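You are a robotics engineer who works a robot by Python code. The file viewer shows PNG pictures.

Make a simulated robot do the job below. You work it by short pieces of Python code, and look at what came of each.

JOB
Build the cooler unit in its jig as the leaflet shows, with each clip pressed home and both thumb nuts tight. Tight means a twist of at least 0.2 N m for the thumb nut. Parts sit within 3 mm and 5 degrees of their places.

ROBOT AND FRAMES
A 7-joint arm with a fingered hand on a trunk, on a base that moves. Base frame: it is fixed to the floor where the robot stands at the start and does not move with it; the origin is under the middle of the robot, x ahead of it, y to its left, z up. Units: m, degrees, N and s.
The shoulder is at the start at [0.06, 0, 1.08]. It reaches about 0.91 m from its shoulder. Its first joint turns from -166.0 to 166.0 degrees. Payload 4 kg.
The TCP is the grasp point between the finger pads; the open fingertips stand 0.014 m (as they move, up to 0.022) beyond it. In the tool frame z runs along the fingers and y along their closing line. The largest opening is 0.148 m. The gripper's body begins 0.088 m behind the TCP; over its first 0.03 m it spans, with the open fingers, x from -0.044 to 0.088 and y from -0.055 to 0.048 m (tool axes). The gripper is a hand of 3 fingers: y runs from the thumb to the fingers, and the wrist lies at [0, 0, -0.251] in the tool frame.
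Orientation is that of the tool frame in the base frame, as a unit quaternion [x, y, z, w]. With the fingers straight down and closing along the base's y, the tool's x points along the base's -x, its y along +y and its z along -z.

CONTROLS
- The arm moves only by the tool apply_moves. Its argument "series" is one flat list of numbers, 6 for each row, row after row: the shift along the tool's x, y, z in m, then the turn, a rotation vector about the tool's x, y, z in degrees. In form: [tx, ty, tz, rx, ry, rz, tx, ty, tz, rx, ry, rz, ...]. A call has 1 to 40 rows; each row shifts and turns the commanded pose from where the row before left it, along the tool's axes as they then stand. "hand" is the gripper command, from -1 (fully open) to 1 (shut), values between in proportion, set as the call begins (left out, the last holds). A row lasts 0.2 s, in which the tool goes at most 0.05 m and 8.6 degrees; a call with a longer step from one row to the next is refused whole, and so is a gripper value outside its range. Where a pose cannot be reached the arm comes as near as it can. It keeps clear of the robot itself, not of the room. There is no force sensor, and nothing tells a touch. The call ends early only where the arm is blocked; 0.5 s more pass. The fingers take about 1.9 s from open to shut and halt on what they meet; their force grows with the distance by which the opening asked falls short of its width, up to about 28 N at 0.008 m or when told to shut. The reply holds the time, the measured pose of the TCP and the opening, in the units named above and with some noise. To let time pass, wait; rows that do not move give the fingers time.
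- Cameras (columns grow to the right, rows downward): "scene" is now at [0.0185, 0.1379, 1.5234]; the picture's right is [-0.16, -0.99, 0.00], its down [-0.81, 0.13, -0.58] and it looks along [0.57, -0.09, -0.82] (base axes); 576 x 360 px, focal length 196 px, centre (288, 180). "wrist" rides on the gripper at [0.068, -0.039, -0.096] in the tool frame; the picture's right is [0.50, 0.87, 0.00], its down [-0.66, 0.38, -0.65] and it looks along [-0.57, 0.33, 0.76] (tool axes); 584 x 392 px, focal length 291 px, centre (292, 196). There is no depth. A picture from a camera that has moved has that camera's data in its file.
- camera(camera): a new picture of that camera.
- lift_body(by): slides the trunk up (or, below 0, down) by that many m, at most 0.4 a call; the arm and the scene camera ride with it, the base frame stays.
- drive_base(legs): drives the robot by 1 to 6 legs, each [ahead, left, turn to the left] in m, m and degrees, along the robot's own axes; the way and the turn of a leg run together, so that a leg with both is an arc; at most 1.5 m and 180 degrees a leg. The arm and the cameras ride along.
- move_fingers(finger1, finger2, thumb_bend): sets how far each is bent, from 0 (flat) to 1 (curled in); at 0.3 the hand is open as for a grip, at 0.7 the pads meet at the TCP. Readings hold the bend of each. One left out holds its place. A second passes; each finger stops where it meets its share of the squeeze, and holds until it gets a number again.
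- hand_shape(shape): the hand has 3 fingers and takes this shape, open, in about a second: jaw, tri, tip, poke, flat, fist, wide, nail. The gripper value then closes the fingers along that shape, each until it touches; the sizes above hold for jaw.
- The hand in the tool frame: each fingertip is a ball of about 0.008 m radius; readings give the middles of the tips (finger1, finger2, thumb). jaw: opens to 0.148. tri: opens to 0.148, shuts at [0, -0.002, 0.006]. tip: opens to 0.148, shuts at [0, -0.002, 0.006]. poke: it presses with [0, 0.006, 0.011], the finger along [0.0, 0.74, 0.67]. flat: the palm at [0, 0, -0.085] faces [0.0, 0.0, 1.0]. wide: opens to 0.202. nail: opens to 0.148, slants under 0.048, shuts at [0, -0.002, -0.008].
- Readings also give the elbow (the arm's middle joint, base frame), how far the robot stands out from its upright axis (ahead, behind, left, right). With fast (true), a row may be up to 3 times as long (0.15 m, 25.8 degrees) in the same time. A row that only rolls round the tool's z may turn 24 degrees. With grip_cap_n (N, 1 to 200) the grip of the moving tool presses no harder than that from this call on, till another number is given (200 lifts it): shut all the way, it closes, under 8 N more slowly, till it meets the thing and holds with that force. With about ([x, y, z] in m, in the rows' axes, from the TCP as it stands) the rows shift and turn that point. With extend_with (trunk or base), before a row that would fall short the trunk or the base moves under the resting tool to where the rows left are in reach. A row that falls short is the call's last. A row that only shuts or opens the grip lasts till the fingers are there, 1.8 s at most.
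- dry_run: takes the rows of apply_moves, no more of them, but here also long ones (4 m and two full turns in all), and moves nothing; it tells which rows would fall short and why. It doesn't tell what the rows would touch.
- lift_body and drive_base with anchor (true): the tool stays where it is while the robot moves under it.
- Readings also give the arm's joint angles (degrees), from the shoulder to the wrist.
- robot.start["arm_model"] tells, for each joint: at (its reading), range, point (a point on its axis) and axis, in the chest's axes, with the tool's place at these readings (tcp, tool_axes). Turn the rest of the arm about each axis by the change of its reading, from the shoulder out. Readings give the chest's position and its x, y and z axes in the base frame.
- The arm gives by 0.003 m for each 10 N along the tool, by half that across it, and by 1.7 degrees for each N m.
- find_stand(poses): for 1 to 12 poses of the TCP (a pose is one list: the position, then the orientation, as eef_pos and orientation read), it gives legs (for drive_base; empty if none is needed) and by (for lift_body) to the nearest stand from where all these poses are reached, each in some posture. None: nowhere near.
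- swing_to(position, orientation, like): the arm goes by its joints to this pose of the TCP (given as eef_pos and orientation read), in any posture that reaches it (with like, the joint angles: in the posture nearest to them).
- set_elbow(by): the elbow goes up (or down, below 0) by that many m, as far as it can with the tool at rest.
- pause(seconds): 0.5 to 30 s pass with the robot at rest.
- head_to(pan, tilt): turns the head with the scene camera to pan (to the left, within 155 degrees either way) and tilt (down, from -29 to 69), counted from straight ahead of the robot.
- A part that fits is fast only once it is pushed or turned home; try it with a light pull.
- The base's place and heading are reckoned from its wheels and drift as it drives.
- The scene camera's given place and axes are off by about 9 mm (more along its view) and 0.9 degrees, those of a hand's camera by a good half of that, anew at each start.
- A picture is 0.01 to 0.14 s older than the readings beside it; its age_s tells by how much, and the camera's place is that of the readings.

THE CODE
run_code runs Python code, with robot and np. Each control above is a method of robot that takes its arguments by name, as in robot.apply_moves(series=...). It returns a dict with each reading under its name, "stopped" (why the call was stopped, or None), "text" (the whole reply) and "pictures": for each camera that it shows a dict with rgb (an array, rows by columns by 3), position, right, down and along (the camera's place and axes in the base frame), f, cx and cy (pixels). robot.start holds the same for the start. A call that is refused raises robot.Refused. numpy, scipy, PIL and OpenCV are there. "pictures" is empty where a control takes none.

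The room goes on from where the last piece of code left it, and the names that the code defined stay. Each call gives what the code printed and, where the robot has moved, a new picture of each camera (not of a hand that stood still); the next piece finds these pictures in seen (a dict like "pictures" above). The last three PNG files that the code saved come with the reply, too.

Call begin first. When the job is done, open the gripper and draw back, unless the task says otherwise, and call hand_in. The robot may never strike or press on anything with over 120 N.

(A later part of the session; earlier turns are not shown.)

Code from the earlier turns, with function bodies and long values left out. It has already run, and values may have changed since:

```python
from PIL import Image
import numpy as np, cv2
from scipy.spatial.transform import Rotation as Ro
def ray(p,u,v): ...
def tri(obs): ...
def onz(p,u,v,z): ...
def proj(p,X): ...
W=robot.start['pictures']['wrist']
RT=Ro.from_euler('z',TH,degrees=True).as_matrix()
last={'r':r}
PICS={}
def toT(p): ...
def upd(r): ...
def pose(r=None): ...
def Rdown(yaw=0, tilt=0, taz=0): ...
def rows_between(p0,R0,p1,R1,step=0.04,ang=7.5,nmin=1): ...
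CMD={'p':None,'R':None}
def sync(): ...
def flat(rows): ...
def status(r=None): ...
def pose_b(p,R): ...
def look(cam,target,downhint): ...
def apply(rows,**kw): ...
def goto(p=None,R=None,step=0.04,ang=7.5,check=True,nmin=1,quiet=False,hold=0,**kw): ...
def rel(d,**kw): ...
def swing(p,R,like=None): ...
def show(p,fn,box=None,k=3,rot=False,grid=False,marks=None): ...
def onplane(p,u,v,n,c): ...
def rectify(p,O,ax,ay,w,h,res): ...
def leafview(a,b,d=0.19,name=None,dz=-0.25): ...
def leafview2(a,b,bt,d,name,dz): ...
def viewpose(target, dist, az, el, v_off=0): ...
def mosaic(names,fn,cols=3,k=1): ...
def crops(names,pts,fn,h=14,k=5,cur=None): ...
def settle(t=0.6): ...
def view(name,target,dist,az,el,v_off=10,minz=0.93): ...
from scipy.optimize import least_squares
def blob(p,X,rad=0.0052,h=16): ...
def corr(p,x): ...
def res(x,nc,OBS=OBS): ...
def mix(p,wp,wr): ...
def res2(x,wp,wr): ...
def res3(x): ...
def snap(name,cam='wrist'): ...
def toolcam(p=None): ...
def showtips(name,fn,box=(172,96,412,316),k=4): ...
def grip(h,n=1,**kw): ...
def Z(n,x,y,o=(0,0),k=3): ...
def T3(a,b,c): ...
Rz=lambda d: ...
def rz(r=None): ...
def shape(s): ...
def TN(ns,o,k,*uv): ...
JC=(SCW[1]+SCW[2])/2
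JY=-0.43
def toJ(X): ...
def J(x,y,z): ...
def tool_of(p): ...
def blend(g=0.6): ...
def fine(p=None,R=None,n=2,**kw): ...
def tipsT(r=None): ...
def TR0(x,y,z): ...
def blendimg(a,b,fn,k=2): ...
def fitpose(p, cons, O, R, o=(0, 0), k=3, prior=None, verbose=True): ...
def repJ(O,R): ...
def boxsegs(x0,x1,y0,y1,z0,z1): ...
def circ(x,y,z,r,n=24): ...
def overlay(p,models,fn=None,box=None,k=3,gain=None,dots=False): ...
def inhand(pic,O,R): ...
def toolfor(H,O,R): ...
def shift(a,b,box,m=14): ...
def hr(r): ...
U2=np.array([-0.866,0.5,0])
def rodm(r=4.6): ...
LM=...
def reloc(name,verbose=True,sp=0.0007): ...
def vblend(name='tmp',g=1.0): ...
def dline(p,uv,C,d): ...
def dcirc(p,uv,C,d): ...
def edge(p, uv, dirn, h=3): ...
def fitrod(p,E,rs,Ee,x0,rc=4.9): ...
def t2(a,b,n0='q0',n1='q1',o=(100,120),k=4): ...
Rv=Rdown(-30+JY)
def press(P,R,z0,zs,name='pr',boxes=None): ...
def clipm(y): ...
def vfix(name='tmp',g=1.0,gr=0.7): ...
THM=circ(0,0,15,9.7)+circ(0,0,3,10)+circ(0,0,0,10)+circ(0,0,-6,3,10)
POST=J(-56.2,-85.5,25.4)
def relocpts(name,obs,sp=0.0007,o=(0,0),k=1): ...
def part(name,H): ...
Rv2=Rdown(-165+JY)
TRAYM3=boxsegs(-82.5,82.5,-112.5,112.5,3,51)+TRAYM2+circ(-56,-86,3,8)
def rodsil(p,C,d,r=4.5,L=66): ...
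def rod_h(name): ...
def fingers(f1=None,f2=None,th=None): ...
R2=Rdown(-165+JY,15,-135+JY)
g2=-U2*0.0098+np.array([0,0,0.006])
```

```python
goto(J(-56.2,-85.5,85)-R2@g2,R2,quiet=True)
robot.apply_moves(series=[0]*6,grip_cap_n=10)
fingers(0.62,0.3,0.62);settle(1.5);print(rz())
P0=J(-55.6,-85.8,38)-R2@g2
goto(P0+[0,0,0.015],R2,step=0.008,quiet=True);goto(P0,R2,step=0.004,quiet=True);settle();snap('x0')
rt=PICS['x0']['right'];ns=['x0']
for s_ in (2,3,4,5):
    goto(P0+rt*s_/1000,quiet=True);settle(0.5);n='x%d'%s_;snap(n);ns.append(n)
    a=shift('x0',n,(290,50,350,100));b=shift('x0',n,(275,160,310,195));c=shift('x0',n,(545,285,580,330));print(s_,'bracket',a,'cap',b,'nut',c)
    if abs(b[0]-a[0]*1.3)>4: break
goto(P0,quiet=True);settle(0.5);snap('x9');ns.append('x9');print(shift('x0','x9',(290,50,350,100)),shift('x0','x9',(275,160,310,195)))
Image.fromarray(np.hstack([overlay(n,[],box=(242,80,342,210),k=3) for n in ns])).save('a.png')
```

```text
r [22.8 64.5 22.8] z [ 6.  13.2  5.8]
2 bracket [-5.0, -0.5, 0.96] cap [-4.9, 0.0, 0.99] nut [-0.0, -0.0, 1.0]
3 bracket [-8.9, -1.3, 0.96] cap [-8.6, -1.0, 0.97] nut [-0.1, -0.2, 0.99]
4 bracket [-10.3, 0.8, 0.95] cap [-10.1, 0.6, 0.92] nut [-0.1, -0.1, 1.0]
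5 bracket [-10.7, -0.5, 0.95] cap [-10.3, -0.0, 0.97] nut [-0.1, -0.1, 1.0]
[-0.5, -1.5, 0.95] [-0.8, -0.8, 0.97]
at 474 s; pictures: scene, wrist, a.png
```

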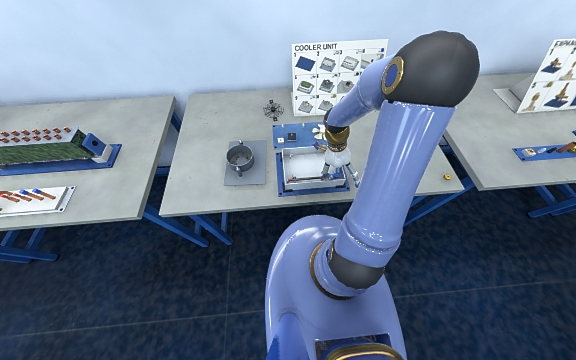

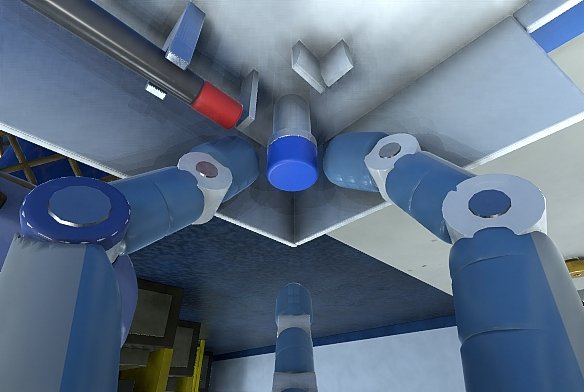

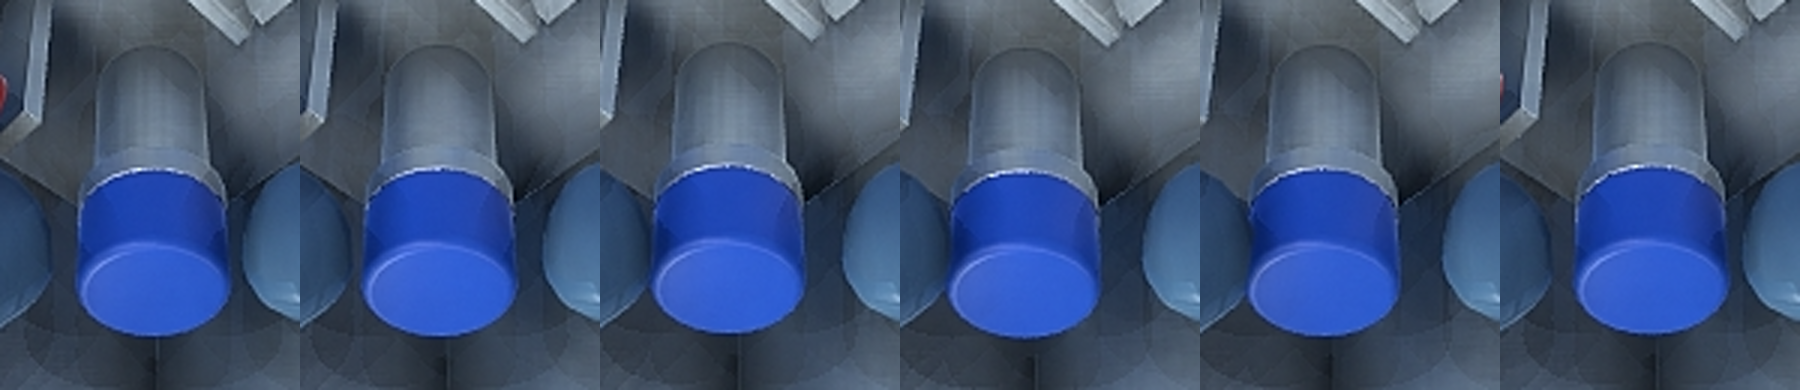

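```python
goto(P0+rt*0.001,quiet=True);rel([0,0,0.05],step=0.006,quiet=True)
shape('jaw');grip(1,grip_cap_n=200)
goto(J(-56.3,20,95),Rv,quiet=True)
goto(J(-56.3,72,75),Rv,quiet=True);settle();vblend()
press((-56.3,72),Rv,56,[50,45,41],name='rl');goto(J(-56.3,72,65),step=0.005,quiet=True)
goto(J(-56.3,-31,65),quiet=True)
press((-56.3,-31),Rv,56,[50,45,41],name='rr');goto(J(-56.3,-31,75),step=0.005,quiet=True)
rel([0,0,0.05],quiet=True);shape('wide')
view('j2',J(0,0,20),0.25,-90,84,v_off=0,minz=0.9);reloc('j2')
overlay('j2',[(TRAYM3,JC,Rz(JY)),(THM,POST+[0,0,0.0015],np.eye(3))],'a.png',dots=True,box=(120,0,470,392))
```

```text
tmp 3 landmarks, shift mm [-0.   0.3  0.1] res [-0.  -0.   0.1 -0.   0.   0.1]
tool - cmd mm [ 0.7  0.9 -0.5] deg [-0.04  0.2   0.07]
50 tool z 51.3 err [-0.1 -0.5  1.3] r [4.7 7.  6.1] z [5.9 6.2 5.4]
45 tool z 50.4 err [-0.5 -0.2  5.4] r [4.4 5.8 6.1] z [6.4 6.2 5.4]
41 tool z 50.0 err [0.1 0.4 9. ] r [4.7 6.2 6.1] z [5.3 5.9 5.4]
50 tool z 51.2 err [1.  0.3 1.2] r [4.1 6.2 6.1] z [6.2 5.6 5.4]
45 tool z 51.2 err [ 0.9 -0.1  6.2] r [4.1 6.2 6.1] z [6.2 5.6 5.4]
41 tool z 50.9 err [ 0.8 -0.1  9.9] r [4.6 6.2 6.1] z [4.6 5.6 5.4]
j2 2 landmarks, shift mm [ 0.   0.  -0.2] res [ 0.1 -0.  -0.1  0. ]
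at 509 s; pictures: scene, wrist, a.png
```

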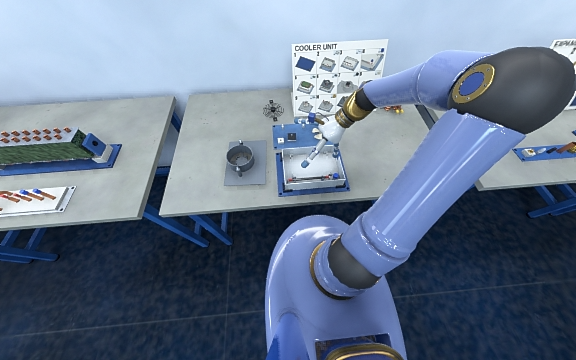

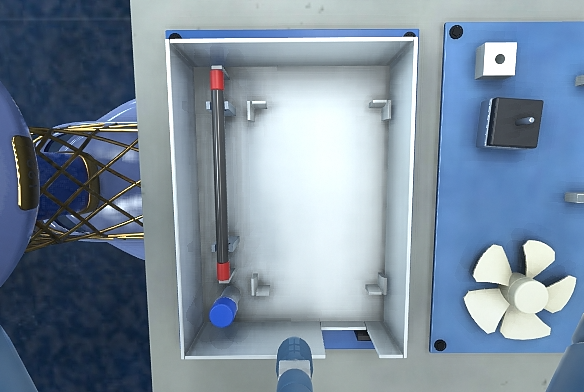

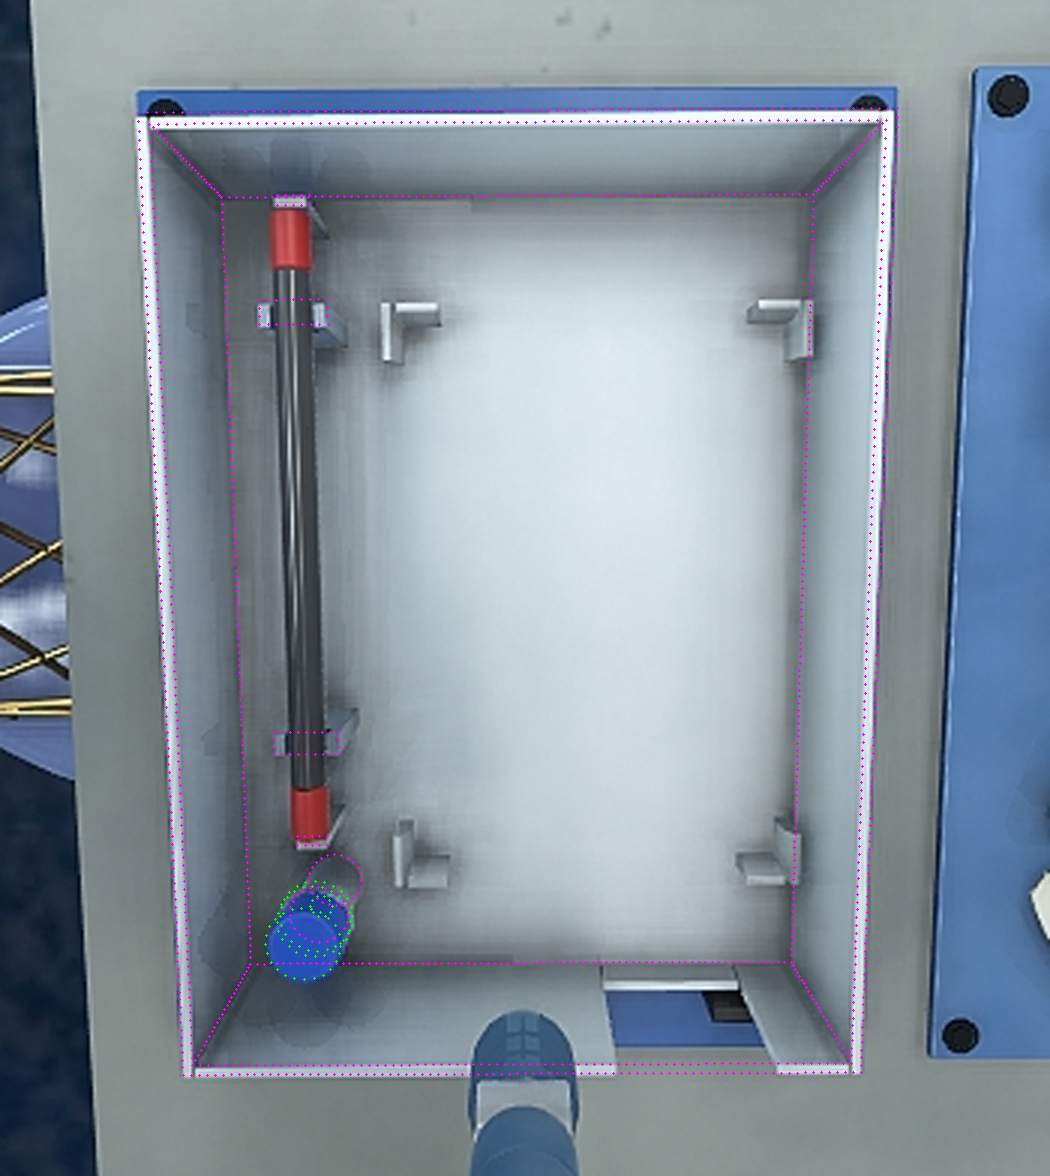

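```python
shape('jaw')
goto([0.52,-0.25,1.03],Rdown(-100),quiet=True)
goto([0.30,-0.42,1.03],Rdown(-20),quiet=True)
p,R=look([0.27,-0.50,0.93],[0.30,0.0,0.62],[0,0,1]);print(p,R[:,2])
goto(p,R);settle();snap('b1');print(last['r']['stands out'])
show('b1','a.png',k=3,rot=True)
```

```text
[ 0.2767 -0.3968  0.8617] [ 0.0202  0.2967 -0.9548]
t 517 p [ 0.2768 -0.3974  0.8612] z-axis [ 0.023  0.297 -0.955] yaw 57.5 grip 0.1476 bend [0.3, 0.3, 0.3] | err mm [ 0.1 -0.6 -0.5] deg [ 0.  -0.1 -0.2]
[0.261, 0.345, 0.328, 0.536]
at 518 s; pictures: scene, wrist, a.png
```

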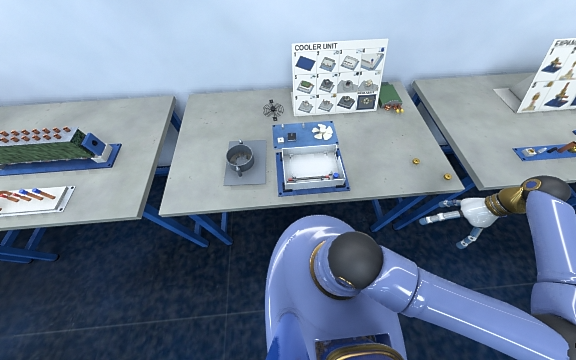

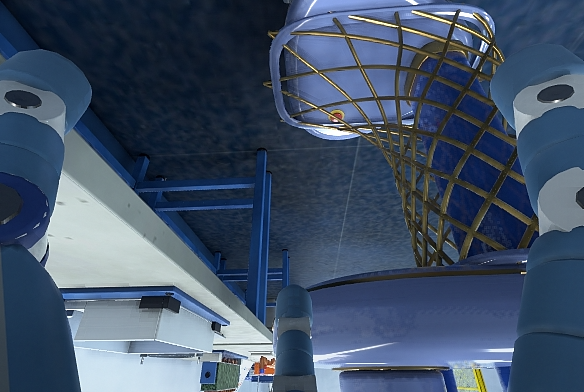

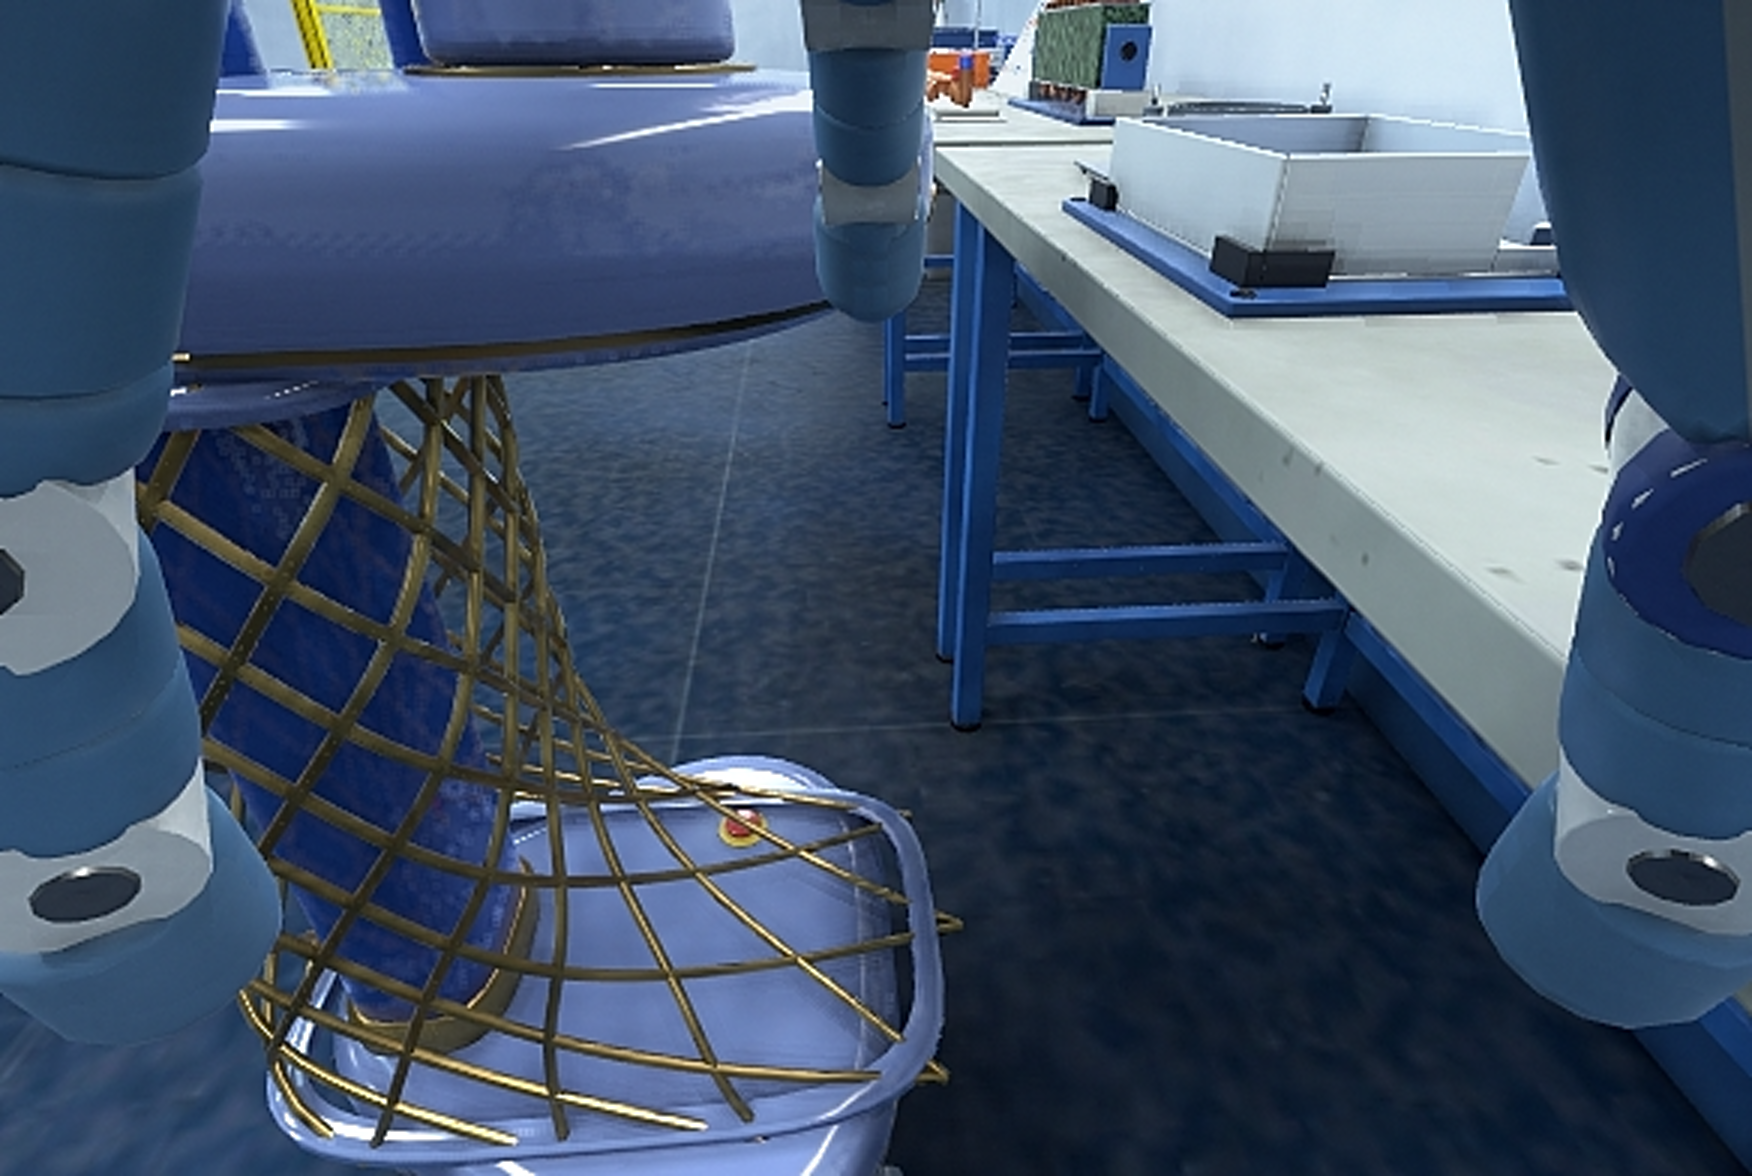

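```python
p=PICS['b1']
for uv in [(417,267),(330,283),(500,262)]: print([onplane(p,*uv,[0,1,0],y).round(3) for y in(-0.14,-0.08,0)])
print('leg',onz(p,584-965/3,392-728/3,0))
print('right legs',onz(toT(W),460/3,55/3,0),onz(toT(W),612/3,95/3,0))
goto([0.28,-0.40,1.05],Rdown(20),quiet=True)
goto([0.55,-0.15,1.05],Rdown(-30),quiet=True)
def drive(dx,dy,dth=0,**kw):
    r=upd(robot.drive_base(legs=[[dx,dy,dth]],**kw));settle(1.0);r=last['r']
    b=r['robot x, y, heading'];print('base',(RT.T@[b[0],b[1],0])[:2],b[2],'chest',RT.T@r['chest position'])
    sync();q,Q=tool_of(snap('tmp'));CMD['p'],CMD['R']=q,Q
drive(0.0,-0.40)
status()
```

```text
[array([ 0.146, -0.14 ,  0.808]), array([ 0.124, -0.08 ,  0.789]), array([0.096, 0.   , 0.764])]
[array([ 0.251, -0.14 ,  0.825]), array([ 0.247, -0.08 ,  0.809]), array([0.243, 0.   , 0.787])]
[array([ 0.048, -0.14 ,  0.805]), array([ 0.011, -0.08 ,  0.786]), array([-0.04,  0.  ,  0.76])]
leg [0.4854 0.553  0.    ]
right legs [ 0.4817 -0.7084  0.    ] [ 0.481  -0.5283  0.    ]
base [ 0.1118 -0.3964] 15.8 chest [ 0.1112 -0.3967  1.0801]
t 527 p [ 0.5523 -0.549   1.0498] z-axis [ 0.003  0.001 -1.   ] yaw -30.1 grip 0.1476 bend [0.3, 0.3, 0.3] | err mm [-0.2  0.2 -0.6] deg [ 0.1 -0.  -0.1]
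at 527 s; pictures: scene, wrist
```

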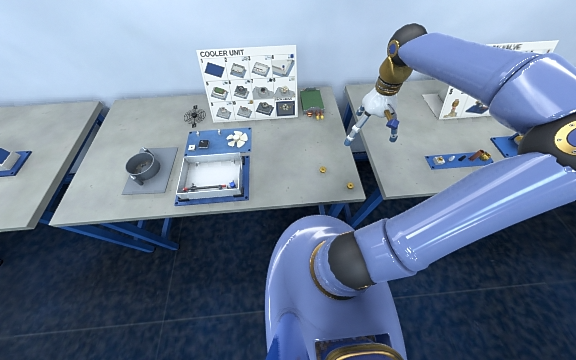

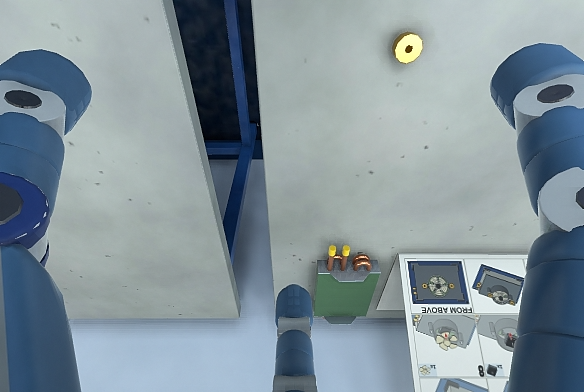

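```python
goto([0.62,-0.45,1.05],Rdown(-30),quiet=True)
r=upd(robot.set_elbow(by=0.2));print(r['joint angles'],r['elbow']);shape('wide');settle();status()
for n,az,el,dist in [('k0',0,38,0.27),('k1',30,36,0.26)]:
    try: view(n,[0.96,-0.47,0.84],dist,az,el,v_off=12,minz=0.90);status()
    except Exception as e: print(n,e)
show('k0','a.png',box=(180,30,420,210),k=6,grid=10);show('k1','b.png',box=(180,30,420,210),k=6,grid=10)
```

```text
[26.0, 19.1, 24.7, 94.6, -8.4, 68.0, -59.6] [0.4152, -0.3446, 1.3896]
t 531 p [ 0.6191 -0.4489  1.0498] z-axis [ 0.003  0.001 -1.   ] yaw -30.1 grip 0.2017 bend [0.05, 0.05, 0.0] | err mm [-0.9  1.1 -0.2] deg [ 0.1 -0.2 -0.1]
t 534 p [ 0.855  -0.4693  0.9494] z-axis [ 0.395 -0.003 -0.919] yaw -27.8 grip 0.2016 bend [0.05, 0.05, 0.0] | err mm [-2.   1.1  0.8] deg [-0.1 -0.2  0.2]
t 537 p [ 0.8724 -0.5178  0.9389] z-axis [ 0.369  0.206 -0.906] yaw 2.1 grip 0.2016 bend [0.05, 0.05, 0.0] | err mm [-2.4  1.9 -0.2] deg [-0.2  0.  -0.2]
at 537 s; pictures: scene, wrist, a.png, b.png
```

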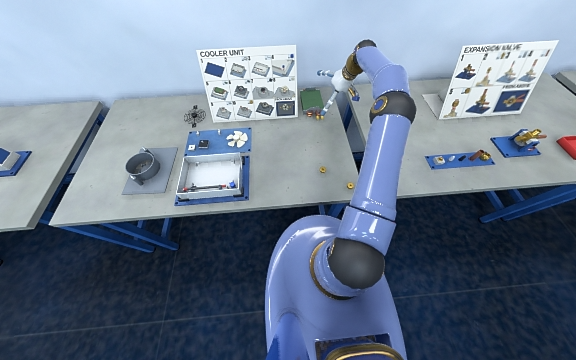

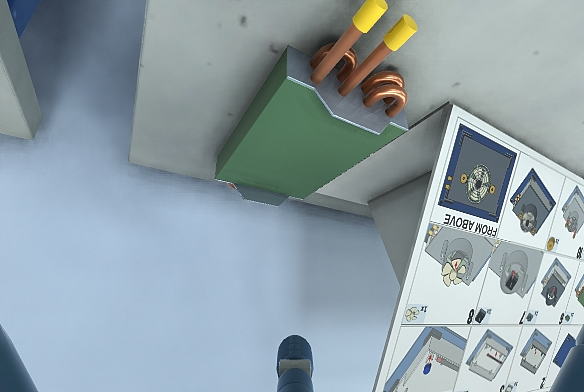

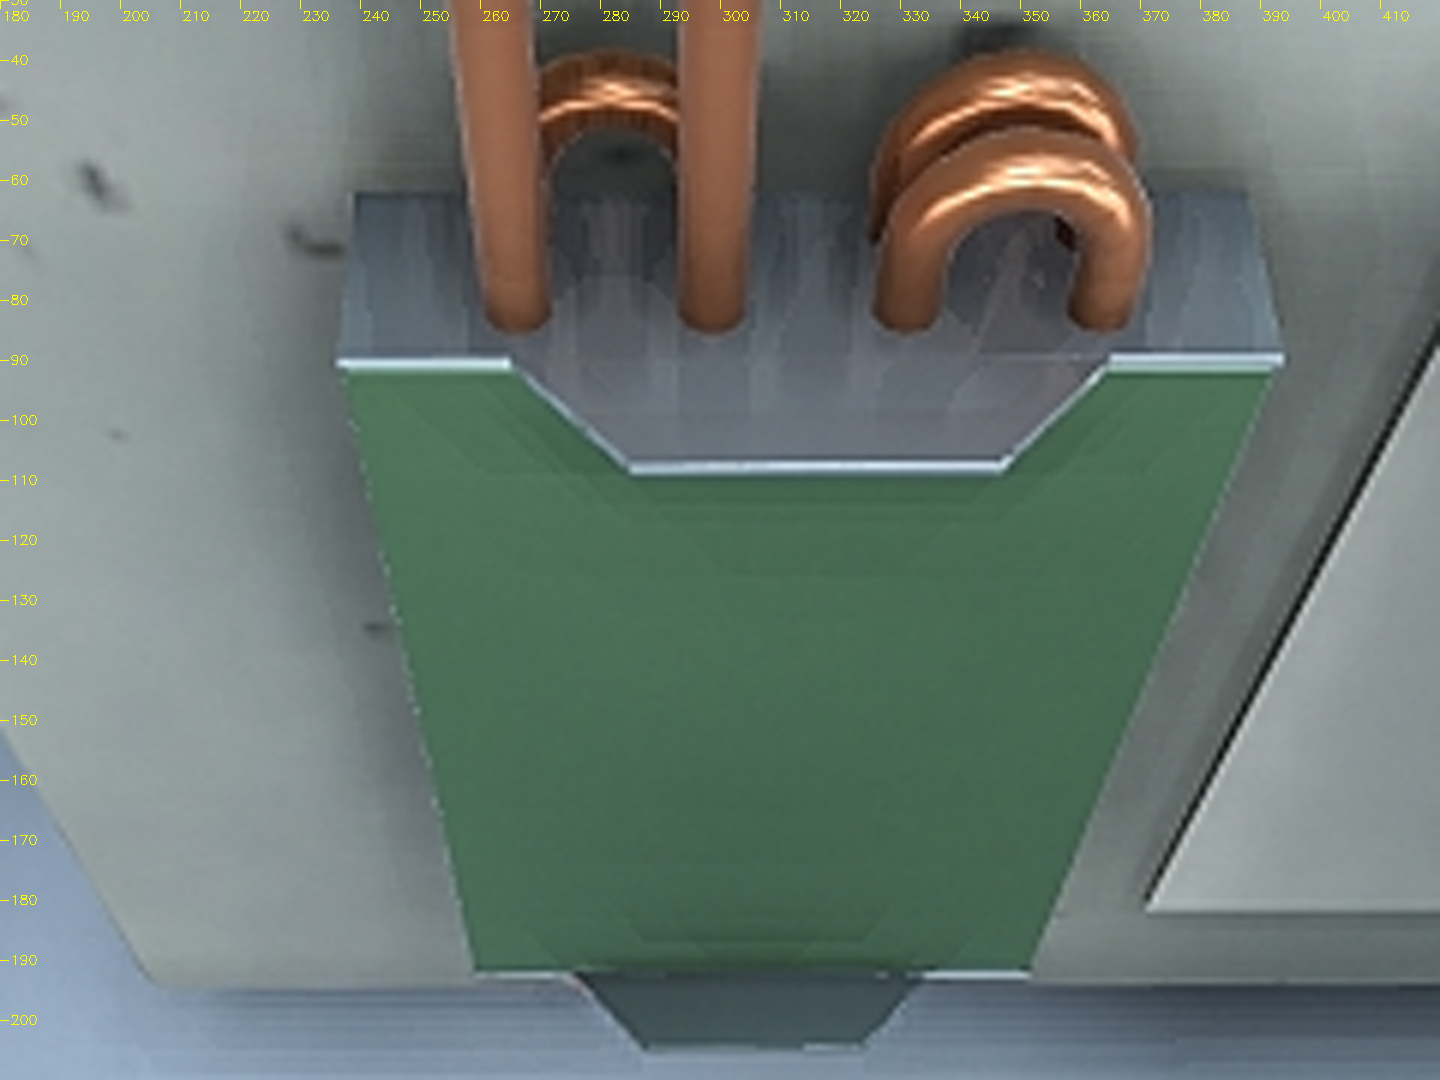

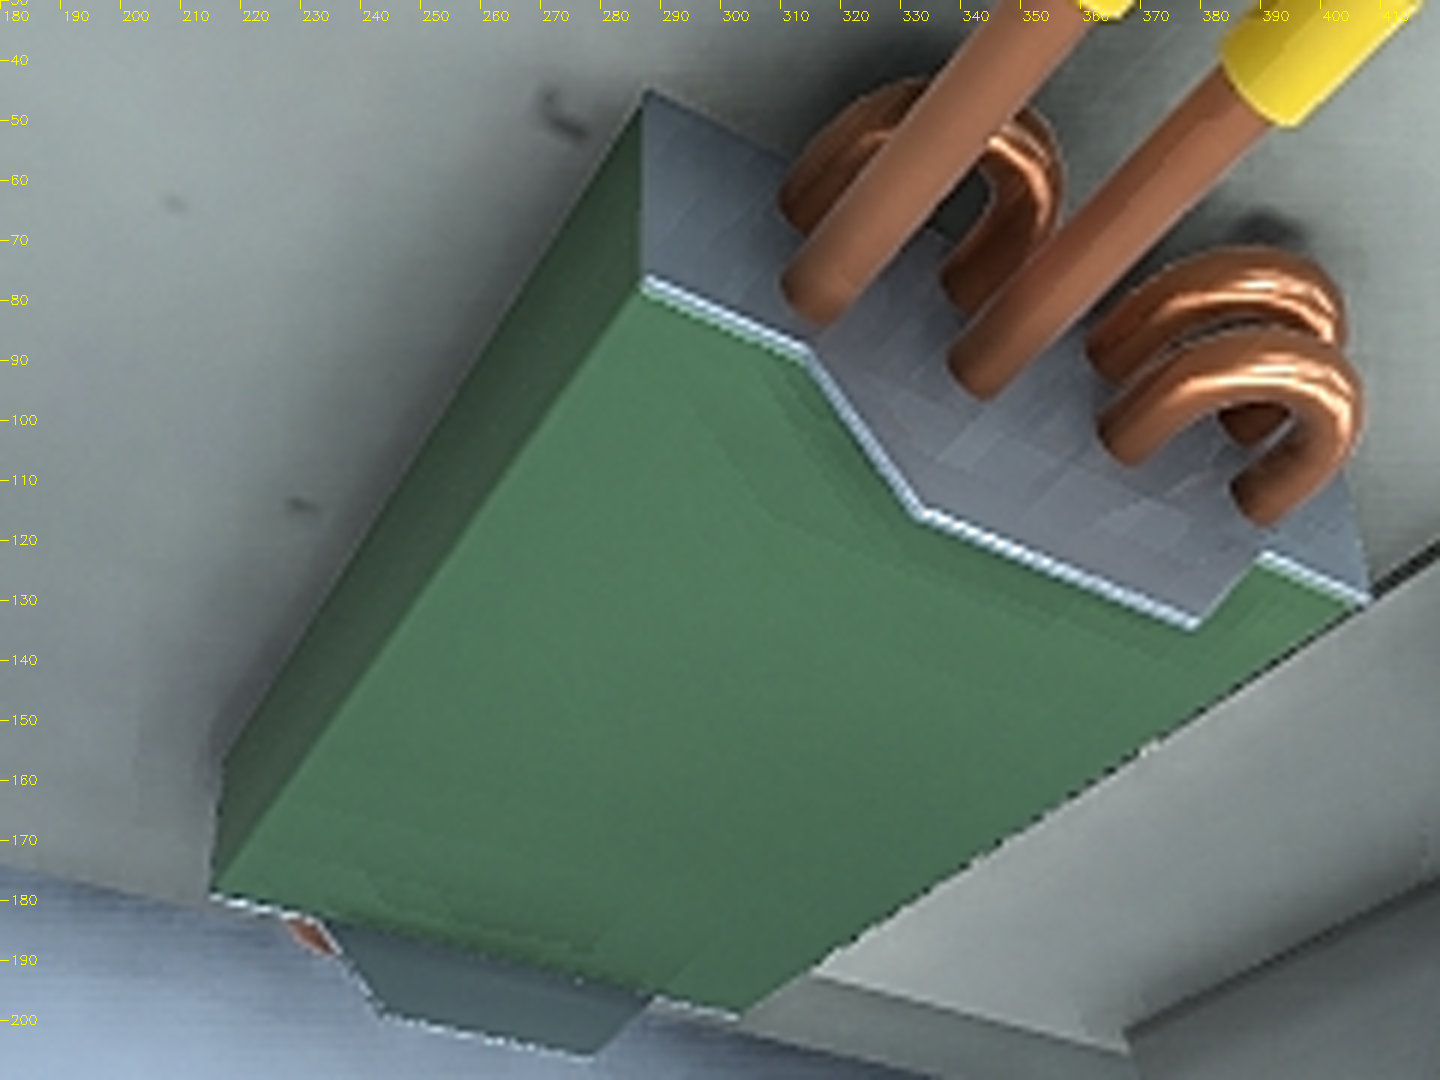

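```python
KP={}
for k_,v in {'topNR':((337,360),(642,280)),'topNL':((1284,356),(1370,597)),'botNR':((355,193),(648,89)),'topFR':((475,974),(210,896)),'topFL':((1031,976),(740,1018)),
 'tabNR':((630,467),(920,511)),'tabNL':((1005,463),(1198,623)),'tabbaseR':((513,361),(808,347)),'tabbaseL':((1110,357),(1262,553)),'tabFR':((645,1049),(385,1018)),'tabFL':((862,1047),(594,1056)),
 'pipe1':((517,312),(816,297)),'pipe2':((712,312),(979,371)),'leafbase':((1146,910),None)}.items():
    if v[1] is None: print(k_,onz(*Z('k0',*v[0],(180,30),6),0.823));continue
    KP[k_],e=TN(['k0','k1'],(180,30),6,*v);print(k_,KP[k_],e)
print('leaflet corner',onz(PICS['k1'],450,101,0.823),' table far corner',onz(PICS['k1'],129,162,0.82))
print('caps',onz(PICS['k1'],378,2,0.842),onz(PICS['k1'],409,22,0.842))
show('k0','a.png',k=2)
```

```text
topNR [ 0.8972 -0.5077  0.8484] [0.0, 0.0]
topNL [ 0.8982 -0.4024  0.8479] [0.0003, 0.0003]
botNR [ 0.8963 -0.5076  0.8225] [0.0002, 0.0002]
topFR [ 1.0463 -0.5089  0.8491] [0.0002, 0.0002]
topFL [ 1.0486 -0.4043  0.8488] [0.0005, 0.0005]
tabNR [ 0.897  -0.4751  0.8644] [0.0002, 0.0002]
tabNL [ 0.898  -0.4348  0.8634] [0.0002, 0.0002]
tabbaseR [ 0.8971 -0.4882  0.8484] [0.0004, 0.0004]
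tabbaseL [ 0.8977 -0.4219  0.8485] [0.0001, 0.0001]
tabFR [ 1.0466 -0.4769  0.8645] [0.0003, 0.0003]
tabFL [ 1.0462 -0.4371  0.8643] [0.0006, 0.0006]
pipe1 [ 0.8957 -0.4879  0.8425] [0.0004, 0.0004]
pipe2 [ 0.896  -0.4661  0.8423] [0.0005, 0.0005]
leafbase [ 1.0713 -0.3741  0.823 ]
leaflet corner [ 0.8776 -0.3729  0.823 ]  table far corner [ 1.1068 -0.5887  0.82  ]
caps [ 0.8411 -0.4883  0.842 ] [ 0.8408 -0.4671  0.842 ]
at 537 s; pictures: a.png
```

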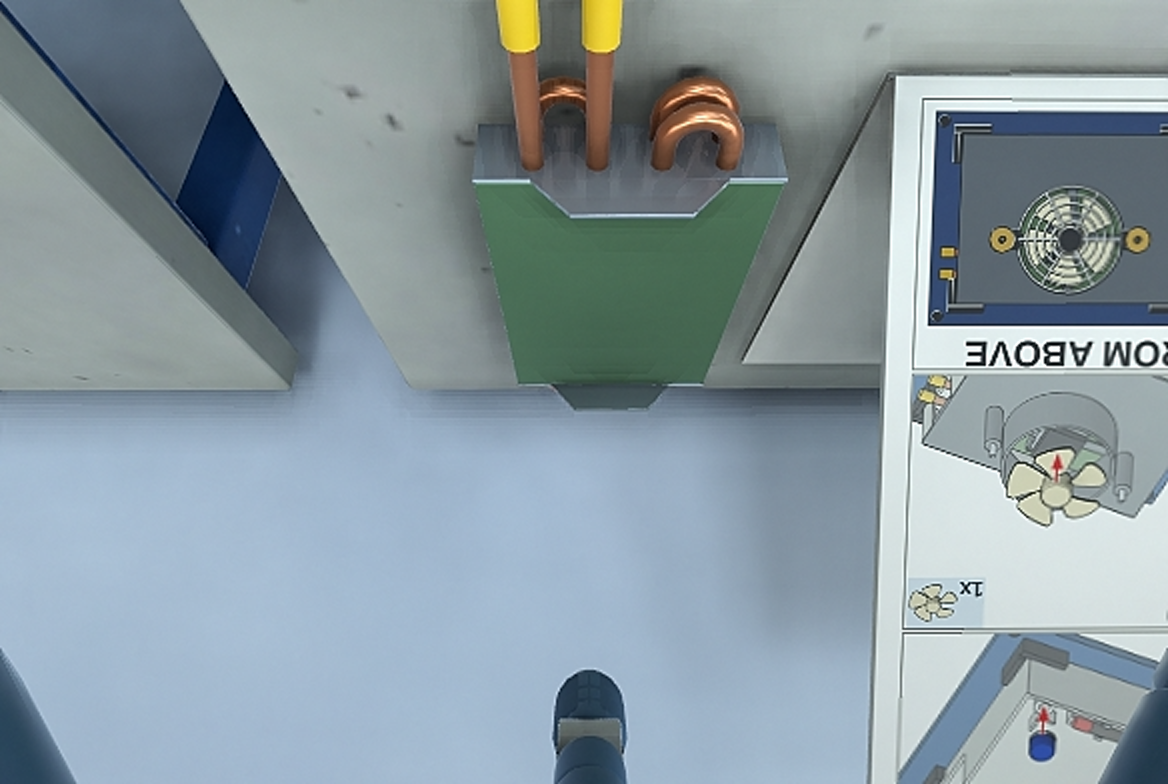

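```python
KC=np.mean([KP[k] for k in('topNR','topNL','topFR','topFL')],0);print(KC)
rel([-0.06,0.02,0.04],quiet=True);shape('jaw');grip(hr(76))
Rk=Rdown(-30-0.7,36,-0.7);gk=-U2*0.035+np.array([0,0,0.006])
GK=np.array([0.925,-0.4553-0.001,0.8365])
print('TCP',GK-Rk@gk)
goto(GK-Rk@gk+[-0.06,0,0.09],Rk,quiet=True)
print(robot.dry_run(series=flat(rows_between(CMD['p'],CMD['R'],GK-Rk@gk,Rk,0.02)))['text'])
goto(GK-Rk@gk-Rk[:,2]*0.06,Rk,step=0.015,quiet=True);settle();vblend('k2');print(tipsT(),last['r']['joint angles'])
show('k2','a.png',k=2,marks=[KP[k] for k in KP])
```

```text
[ 0.9726 -0.4558  0.8486]
TCP [ 0.9498 -0.4566  0.8619]
every row is in reach
fingertips at the last pose, as now bent (base frame): [[0.994, -0.12, 0.836], [1.1, -0.159, 0.902], [1.028, -0.247, 0.835]]
k2 no landmarks
tool - cmd mm [-1.6  0.4  0.6] deg [ 0.02 -0.01 -0.05]
[[ 0.887  -0.3898  0.8843]
 [ 0.9779 -0.4564  0.9508]
 [ 0.8851 -0.5205  0.8843]] [12.8, 56.1, 14.6, 64.3, -17.1, 25.1, -54.9]
at 543 s; pictures: scene, wrist, a.png
```

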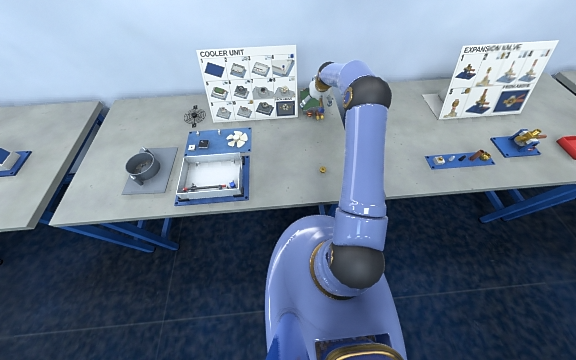

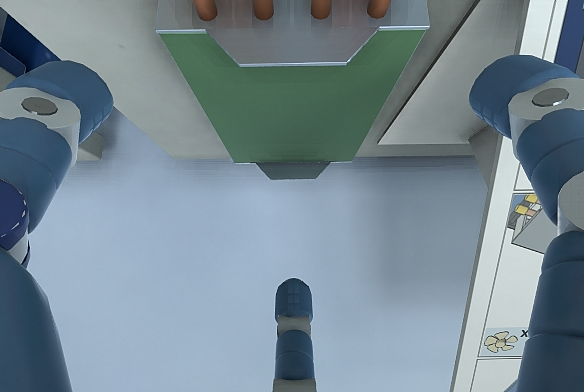

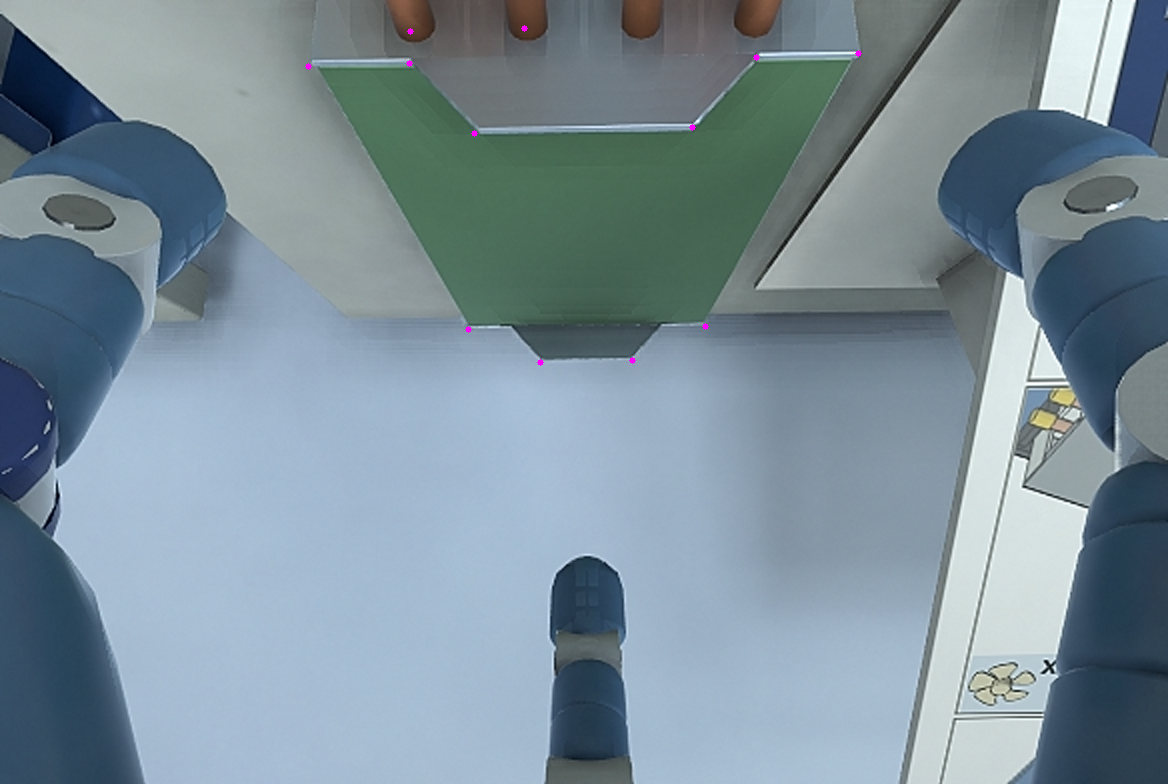

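```python
goto(GK-Rk@gk,Rk,step=0.008,quiet=True);settle();status();snap('k3')
grip(hr(61),grip_cap_n=20);settle(1);print(rz(),last['r']['fingertips']);snap('k4')
rel([-0.05,0,0.002],step=0.005);settle();snap('k5');print(rz())
mosaic(['k3','k4','k5'],'a.png',cols=3)
```

```text
t 545 p [ 0.9472 -0.4551  0.8618] z-axis [ 0.588 -0.007 -0.809] yaw -25.8 grip 0.1346 bend [0.34, 0.33, 0.34] | err mm [-2.5  1.5 -0.1] deg [ 0.  0. -0.]
r [67.3 54.4 66.7] z [4.5 6.6 6.1] [[0.0575, 0.0349, 0.0045], [-0.0473, 0.0268, 0.0066], [0.0004, -0.0667, 0.0061]]
t 550 p [ 0.8982 -0.4551  0.8631] z-axis [ 0.59  -0.005 -0.808] yaw -25.5 grip 0.1076 bend [0.38, 0.45, 0.4] | err mm [-1.6  1.5 -0.8] deg [ 0.  -0.1  0.2]
r [65.9 51.7 68.6] z [4.5 6.7 6. ]
at 551 s; pictures: scene, wrist, a.png
```

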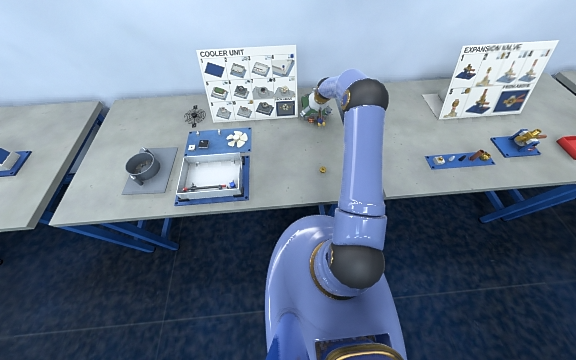

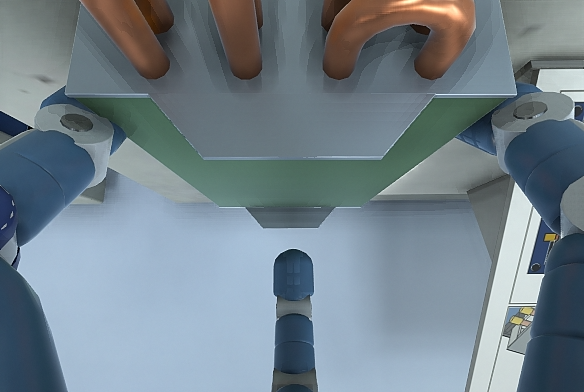

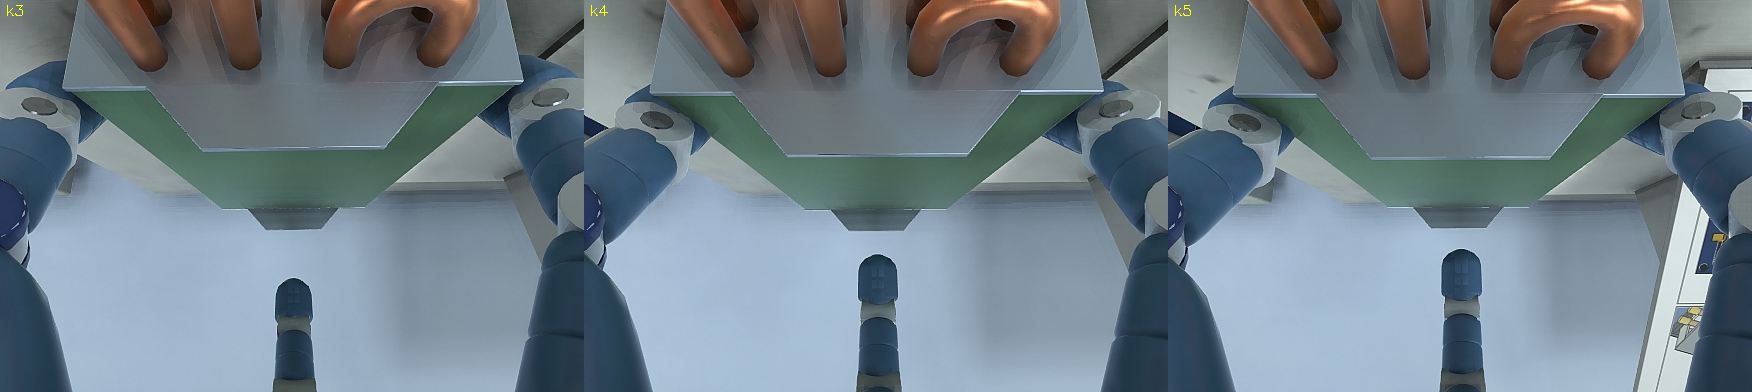

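```python
rel([-0.17,0,0.0],step=0.01);print(rz())
rel([-0.06,0.16,0.0],step=0.01);print(rz());rel([0,0,-0.002],quiet=True)
grip(hr(78));settle(0.5)
goto(CMD['p']-Rk[:,2]*0.03+[0,0,0.07],step=0.015,quiet=True)
goto([0.58,-0.35,1.05],Rdown(-60),quiet=True);shape('wide')
drive(0.0,0.397)
view('y0',[0.68,-0.05,0.83],0.33,-90,80,v_off=0);reloc('y0',sp=0.01);print(last['r']['joint angles'])
```

```text
t 555 p [ 0.7271 -0.4538  0.8651] z-axis [ 0.588 -0.007 -0.809] yaw -25.7 grip 0.1063 bend [0.38, 0.44, 0.4] | err mm [-2.7  2.8  1.2] deg [-0.   0.   0.1]
r [66.6 54.9 68.6] z [5.3 6.4 6. ]
t 559 p [ 0.6681 -0.2945  0.8653] z-axis [ 0.586 -0.006 -0.81 ] yaw -25.7 grip 0.1084 bend [0.39, 0.44, 0.4] | err mm [-1.7  2.1  1.4] deg [0.  0.1 0.1]
r [65.9 56.3 68.3] z [4.9 6.  5.2]
base [ 0.1066 -0.0013] 15.7 chest [ 0.1083 -0.0031  1.0807]
y0 4 landmarks, shift mm [ 0.1  1.9 -0.8] res [ 0.4  0.2 -1.2  0.3  0.5 -0.   0.5 -0.6]
[-15.2, 41.1, -47.9, 80.7, 55.8, 90.9, -9.6]
at 575 s; pictures: scene, wrist
```

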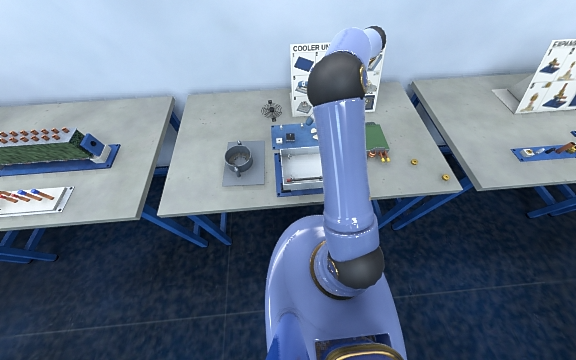

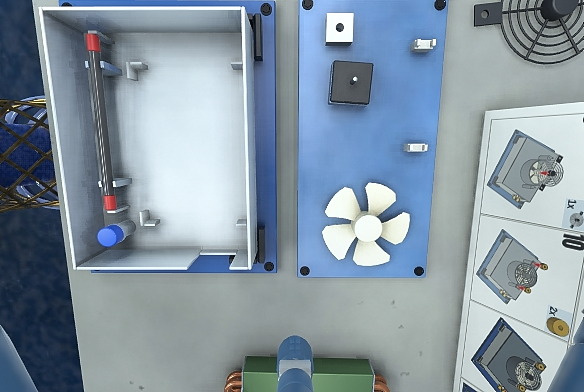

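```python
T0=np.zeros(3)
def toT(p):
    q=dict(p)
    for k in ('right','down','along'): q[k]=RT.T@np.array(p[k],float)
    q['position']=RT.T@(np.array(p['position'],float)-T0)
    return q
def pose(r=None):
    r=r or last['r']
    return RT.T@(np.array(r['eef_pos'])-T0), RT.T@Ro.from_quat(r['orientation']).as_matrix()
def pose_b(p,R): return [float(x) for x in RT@np.asarray(p,float)+T0],[float(x) for x in Ro.from_matrix(RT@R).as_quat()]
def register(ns):
    global RT,T0
    ob=[]
    for n in ns:
        p=PICS[n]
        for X in LM:
            if (X-p['position'])@p['along']<0.05: continue
            b=blob(p,X,h=18)
            if b: ob.append((n,X,np.array(b[:2])))
    def tf(p,x):
        q=dict(p);Rr=Rz(np.degrees(x[2]));q['position']=Rr@(p['position']-JC)+JC+[x[0],x[1],0]
        for k in ('right','down','along'): q[k]=Rr@p[k]
        return q
    def f(x):
        D=x[3:].reshape(-1,6);C={n:corr(tf(PICS[n],x),D[i]) for i,n in enumerate(ns)}
        return np.r_[np.concatenate([proj(C[n],X)-uv for n,X,uv in ob])/0.15,(D[:,:3]/0.0005).ravel(),(D[:,3:]/np.radians(0.05)).ravel()]
    s=least_squares(f,np.zeros(3+6*len(ns)),x_scale=0.001);x=s.x
    print(len(ob),'landmarks; shift mm',x[:2]*1000,'yaw',np.degrees(x[2]),'rms',np.sqrt(np.mean(s.fun[:2*len(ob)]**2))*0.15,(x[3:].reshape(-1,6)[:,:3]*1000).round(1).tolist())
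    Rr=Rz(np.degrees(x[2]));tt=JC-Rr@JC+[x[0],x[1],0]      # new = Rr old + tt
    RT=RT@Rr.T;T0=T0-RT@tt
    CMD['p']=Rr@CMD['p']+tt;CMD['R']=Rr@CMD['R']
    for n in ns: PICS[n]=tf(PICS[n],x)
snap('y0')
view('y1',[0.72,0.0,0.83],0.30,-180,85,v_off=0)
view('y2',[0.70,0.0,0.83],0.30,-135,75,v_off=0)
view('y3',[0.69,-0.25,0.84],0.30,-180,85,v_off=0)
view('y4',[0.69,-0.22,0.84],0.27,-90,60,v_off=0)
register(['y0','y1','y2','y3','y4'])
reloc('y3');reloc('y4')
show('y3','a.png',box=(200,20,460,340),k=4,grid=10);show('y4','b.png',box=(120,150,460,320),k=4,grid=10)
```

```text
22 landmarks; shift mm [-0.1871  0.5267] yaw 0.5329962645554192 rms 0.04696240458939636 [[-0.1, -0.2, 0.6], [-0.5, -0.2, 0.3], [-0.0, 0.0, -0.3], [-0.2, -0.1, 0.5], [-0.1, 0.7, 0.4]]
y3 3 landmarks, shift mm [ 0.   0.1 -0.4] res [ 0.  -0.1 -0.1 -0.1  0.   0.1]
y4 3 landmarks, shift mm [-0.1 -0.9  0. ] res [-0.  -0.1  0.  -0.  -0.   0.2]
at 588 s; pictures: scene, wrist, a.png, b.png
```

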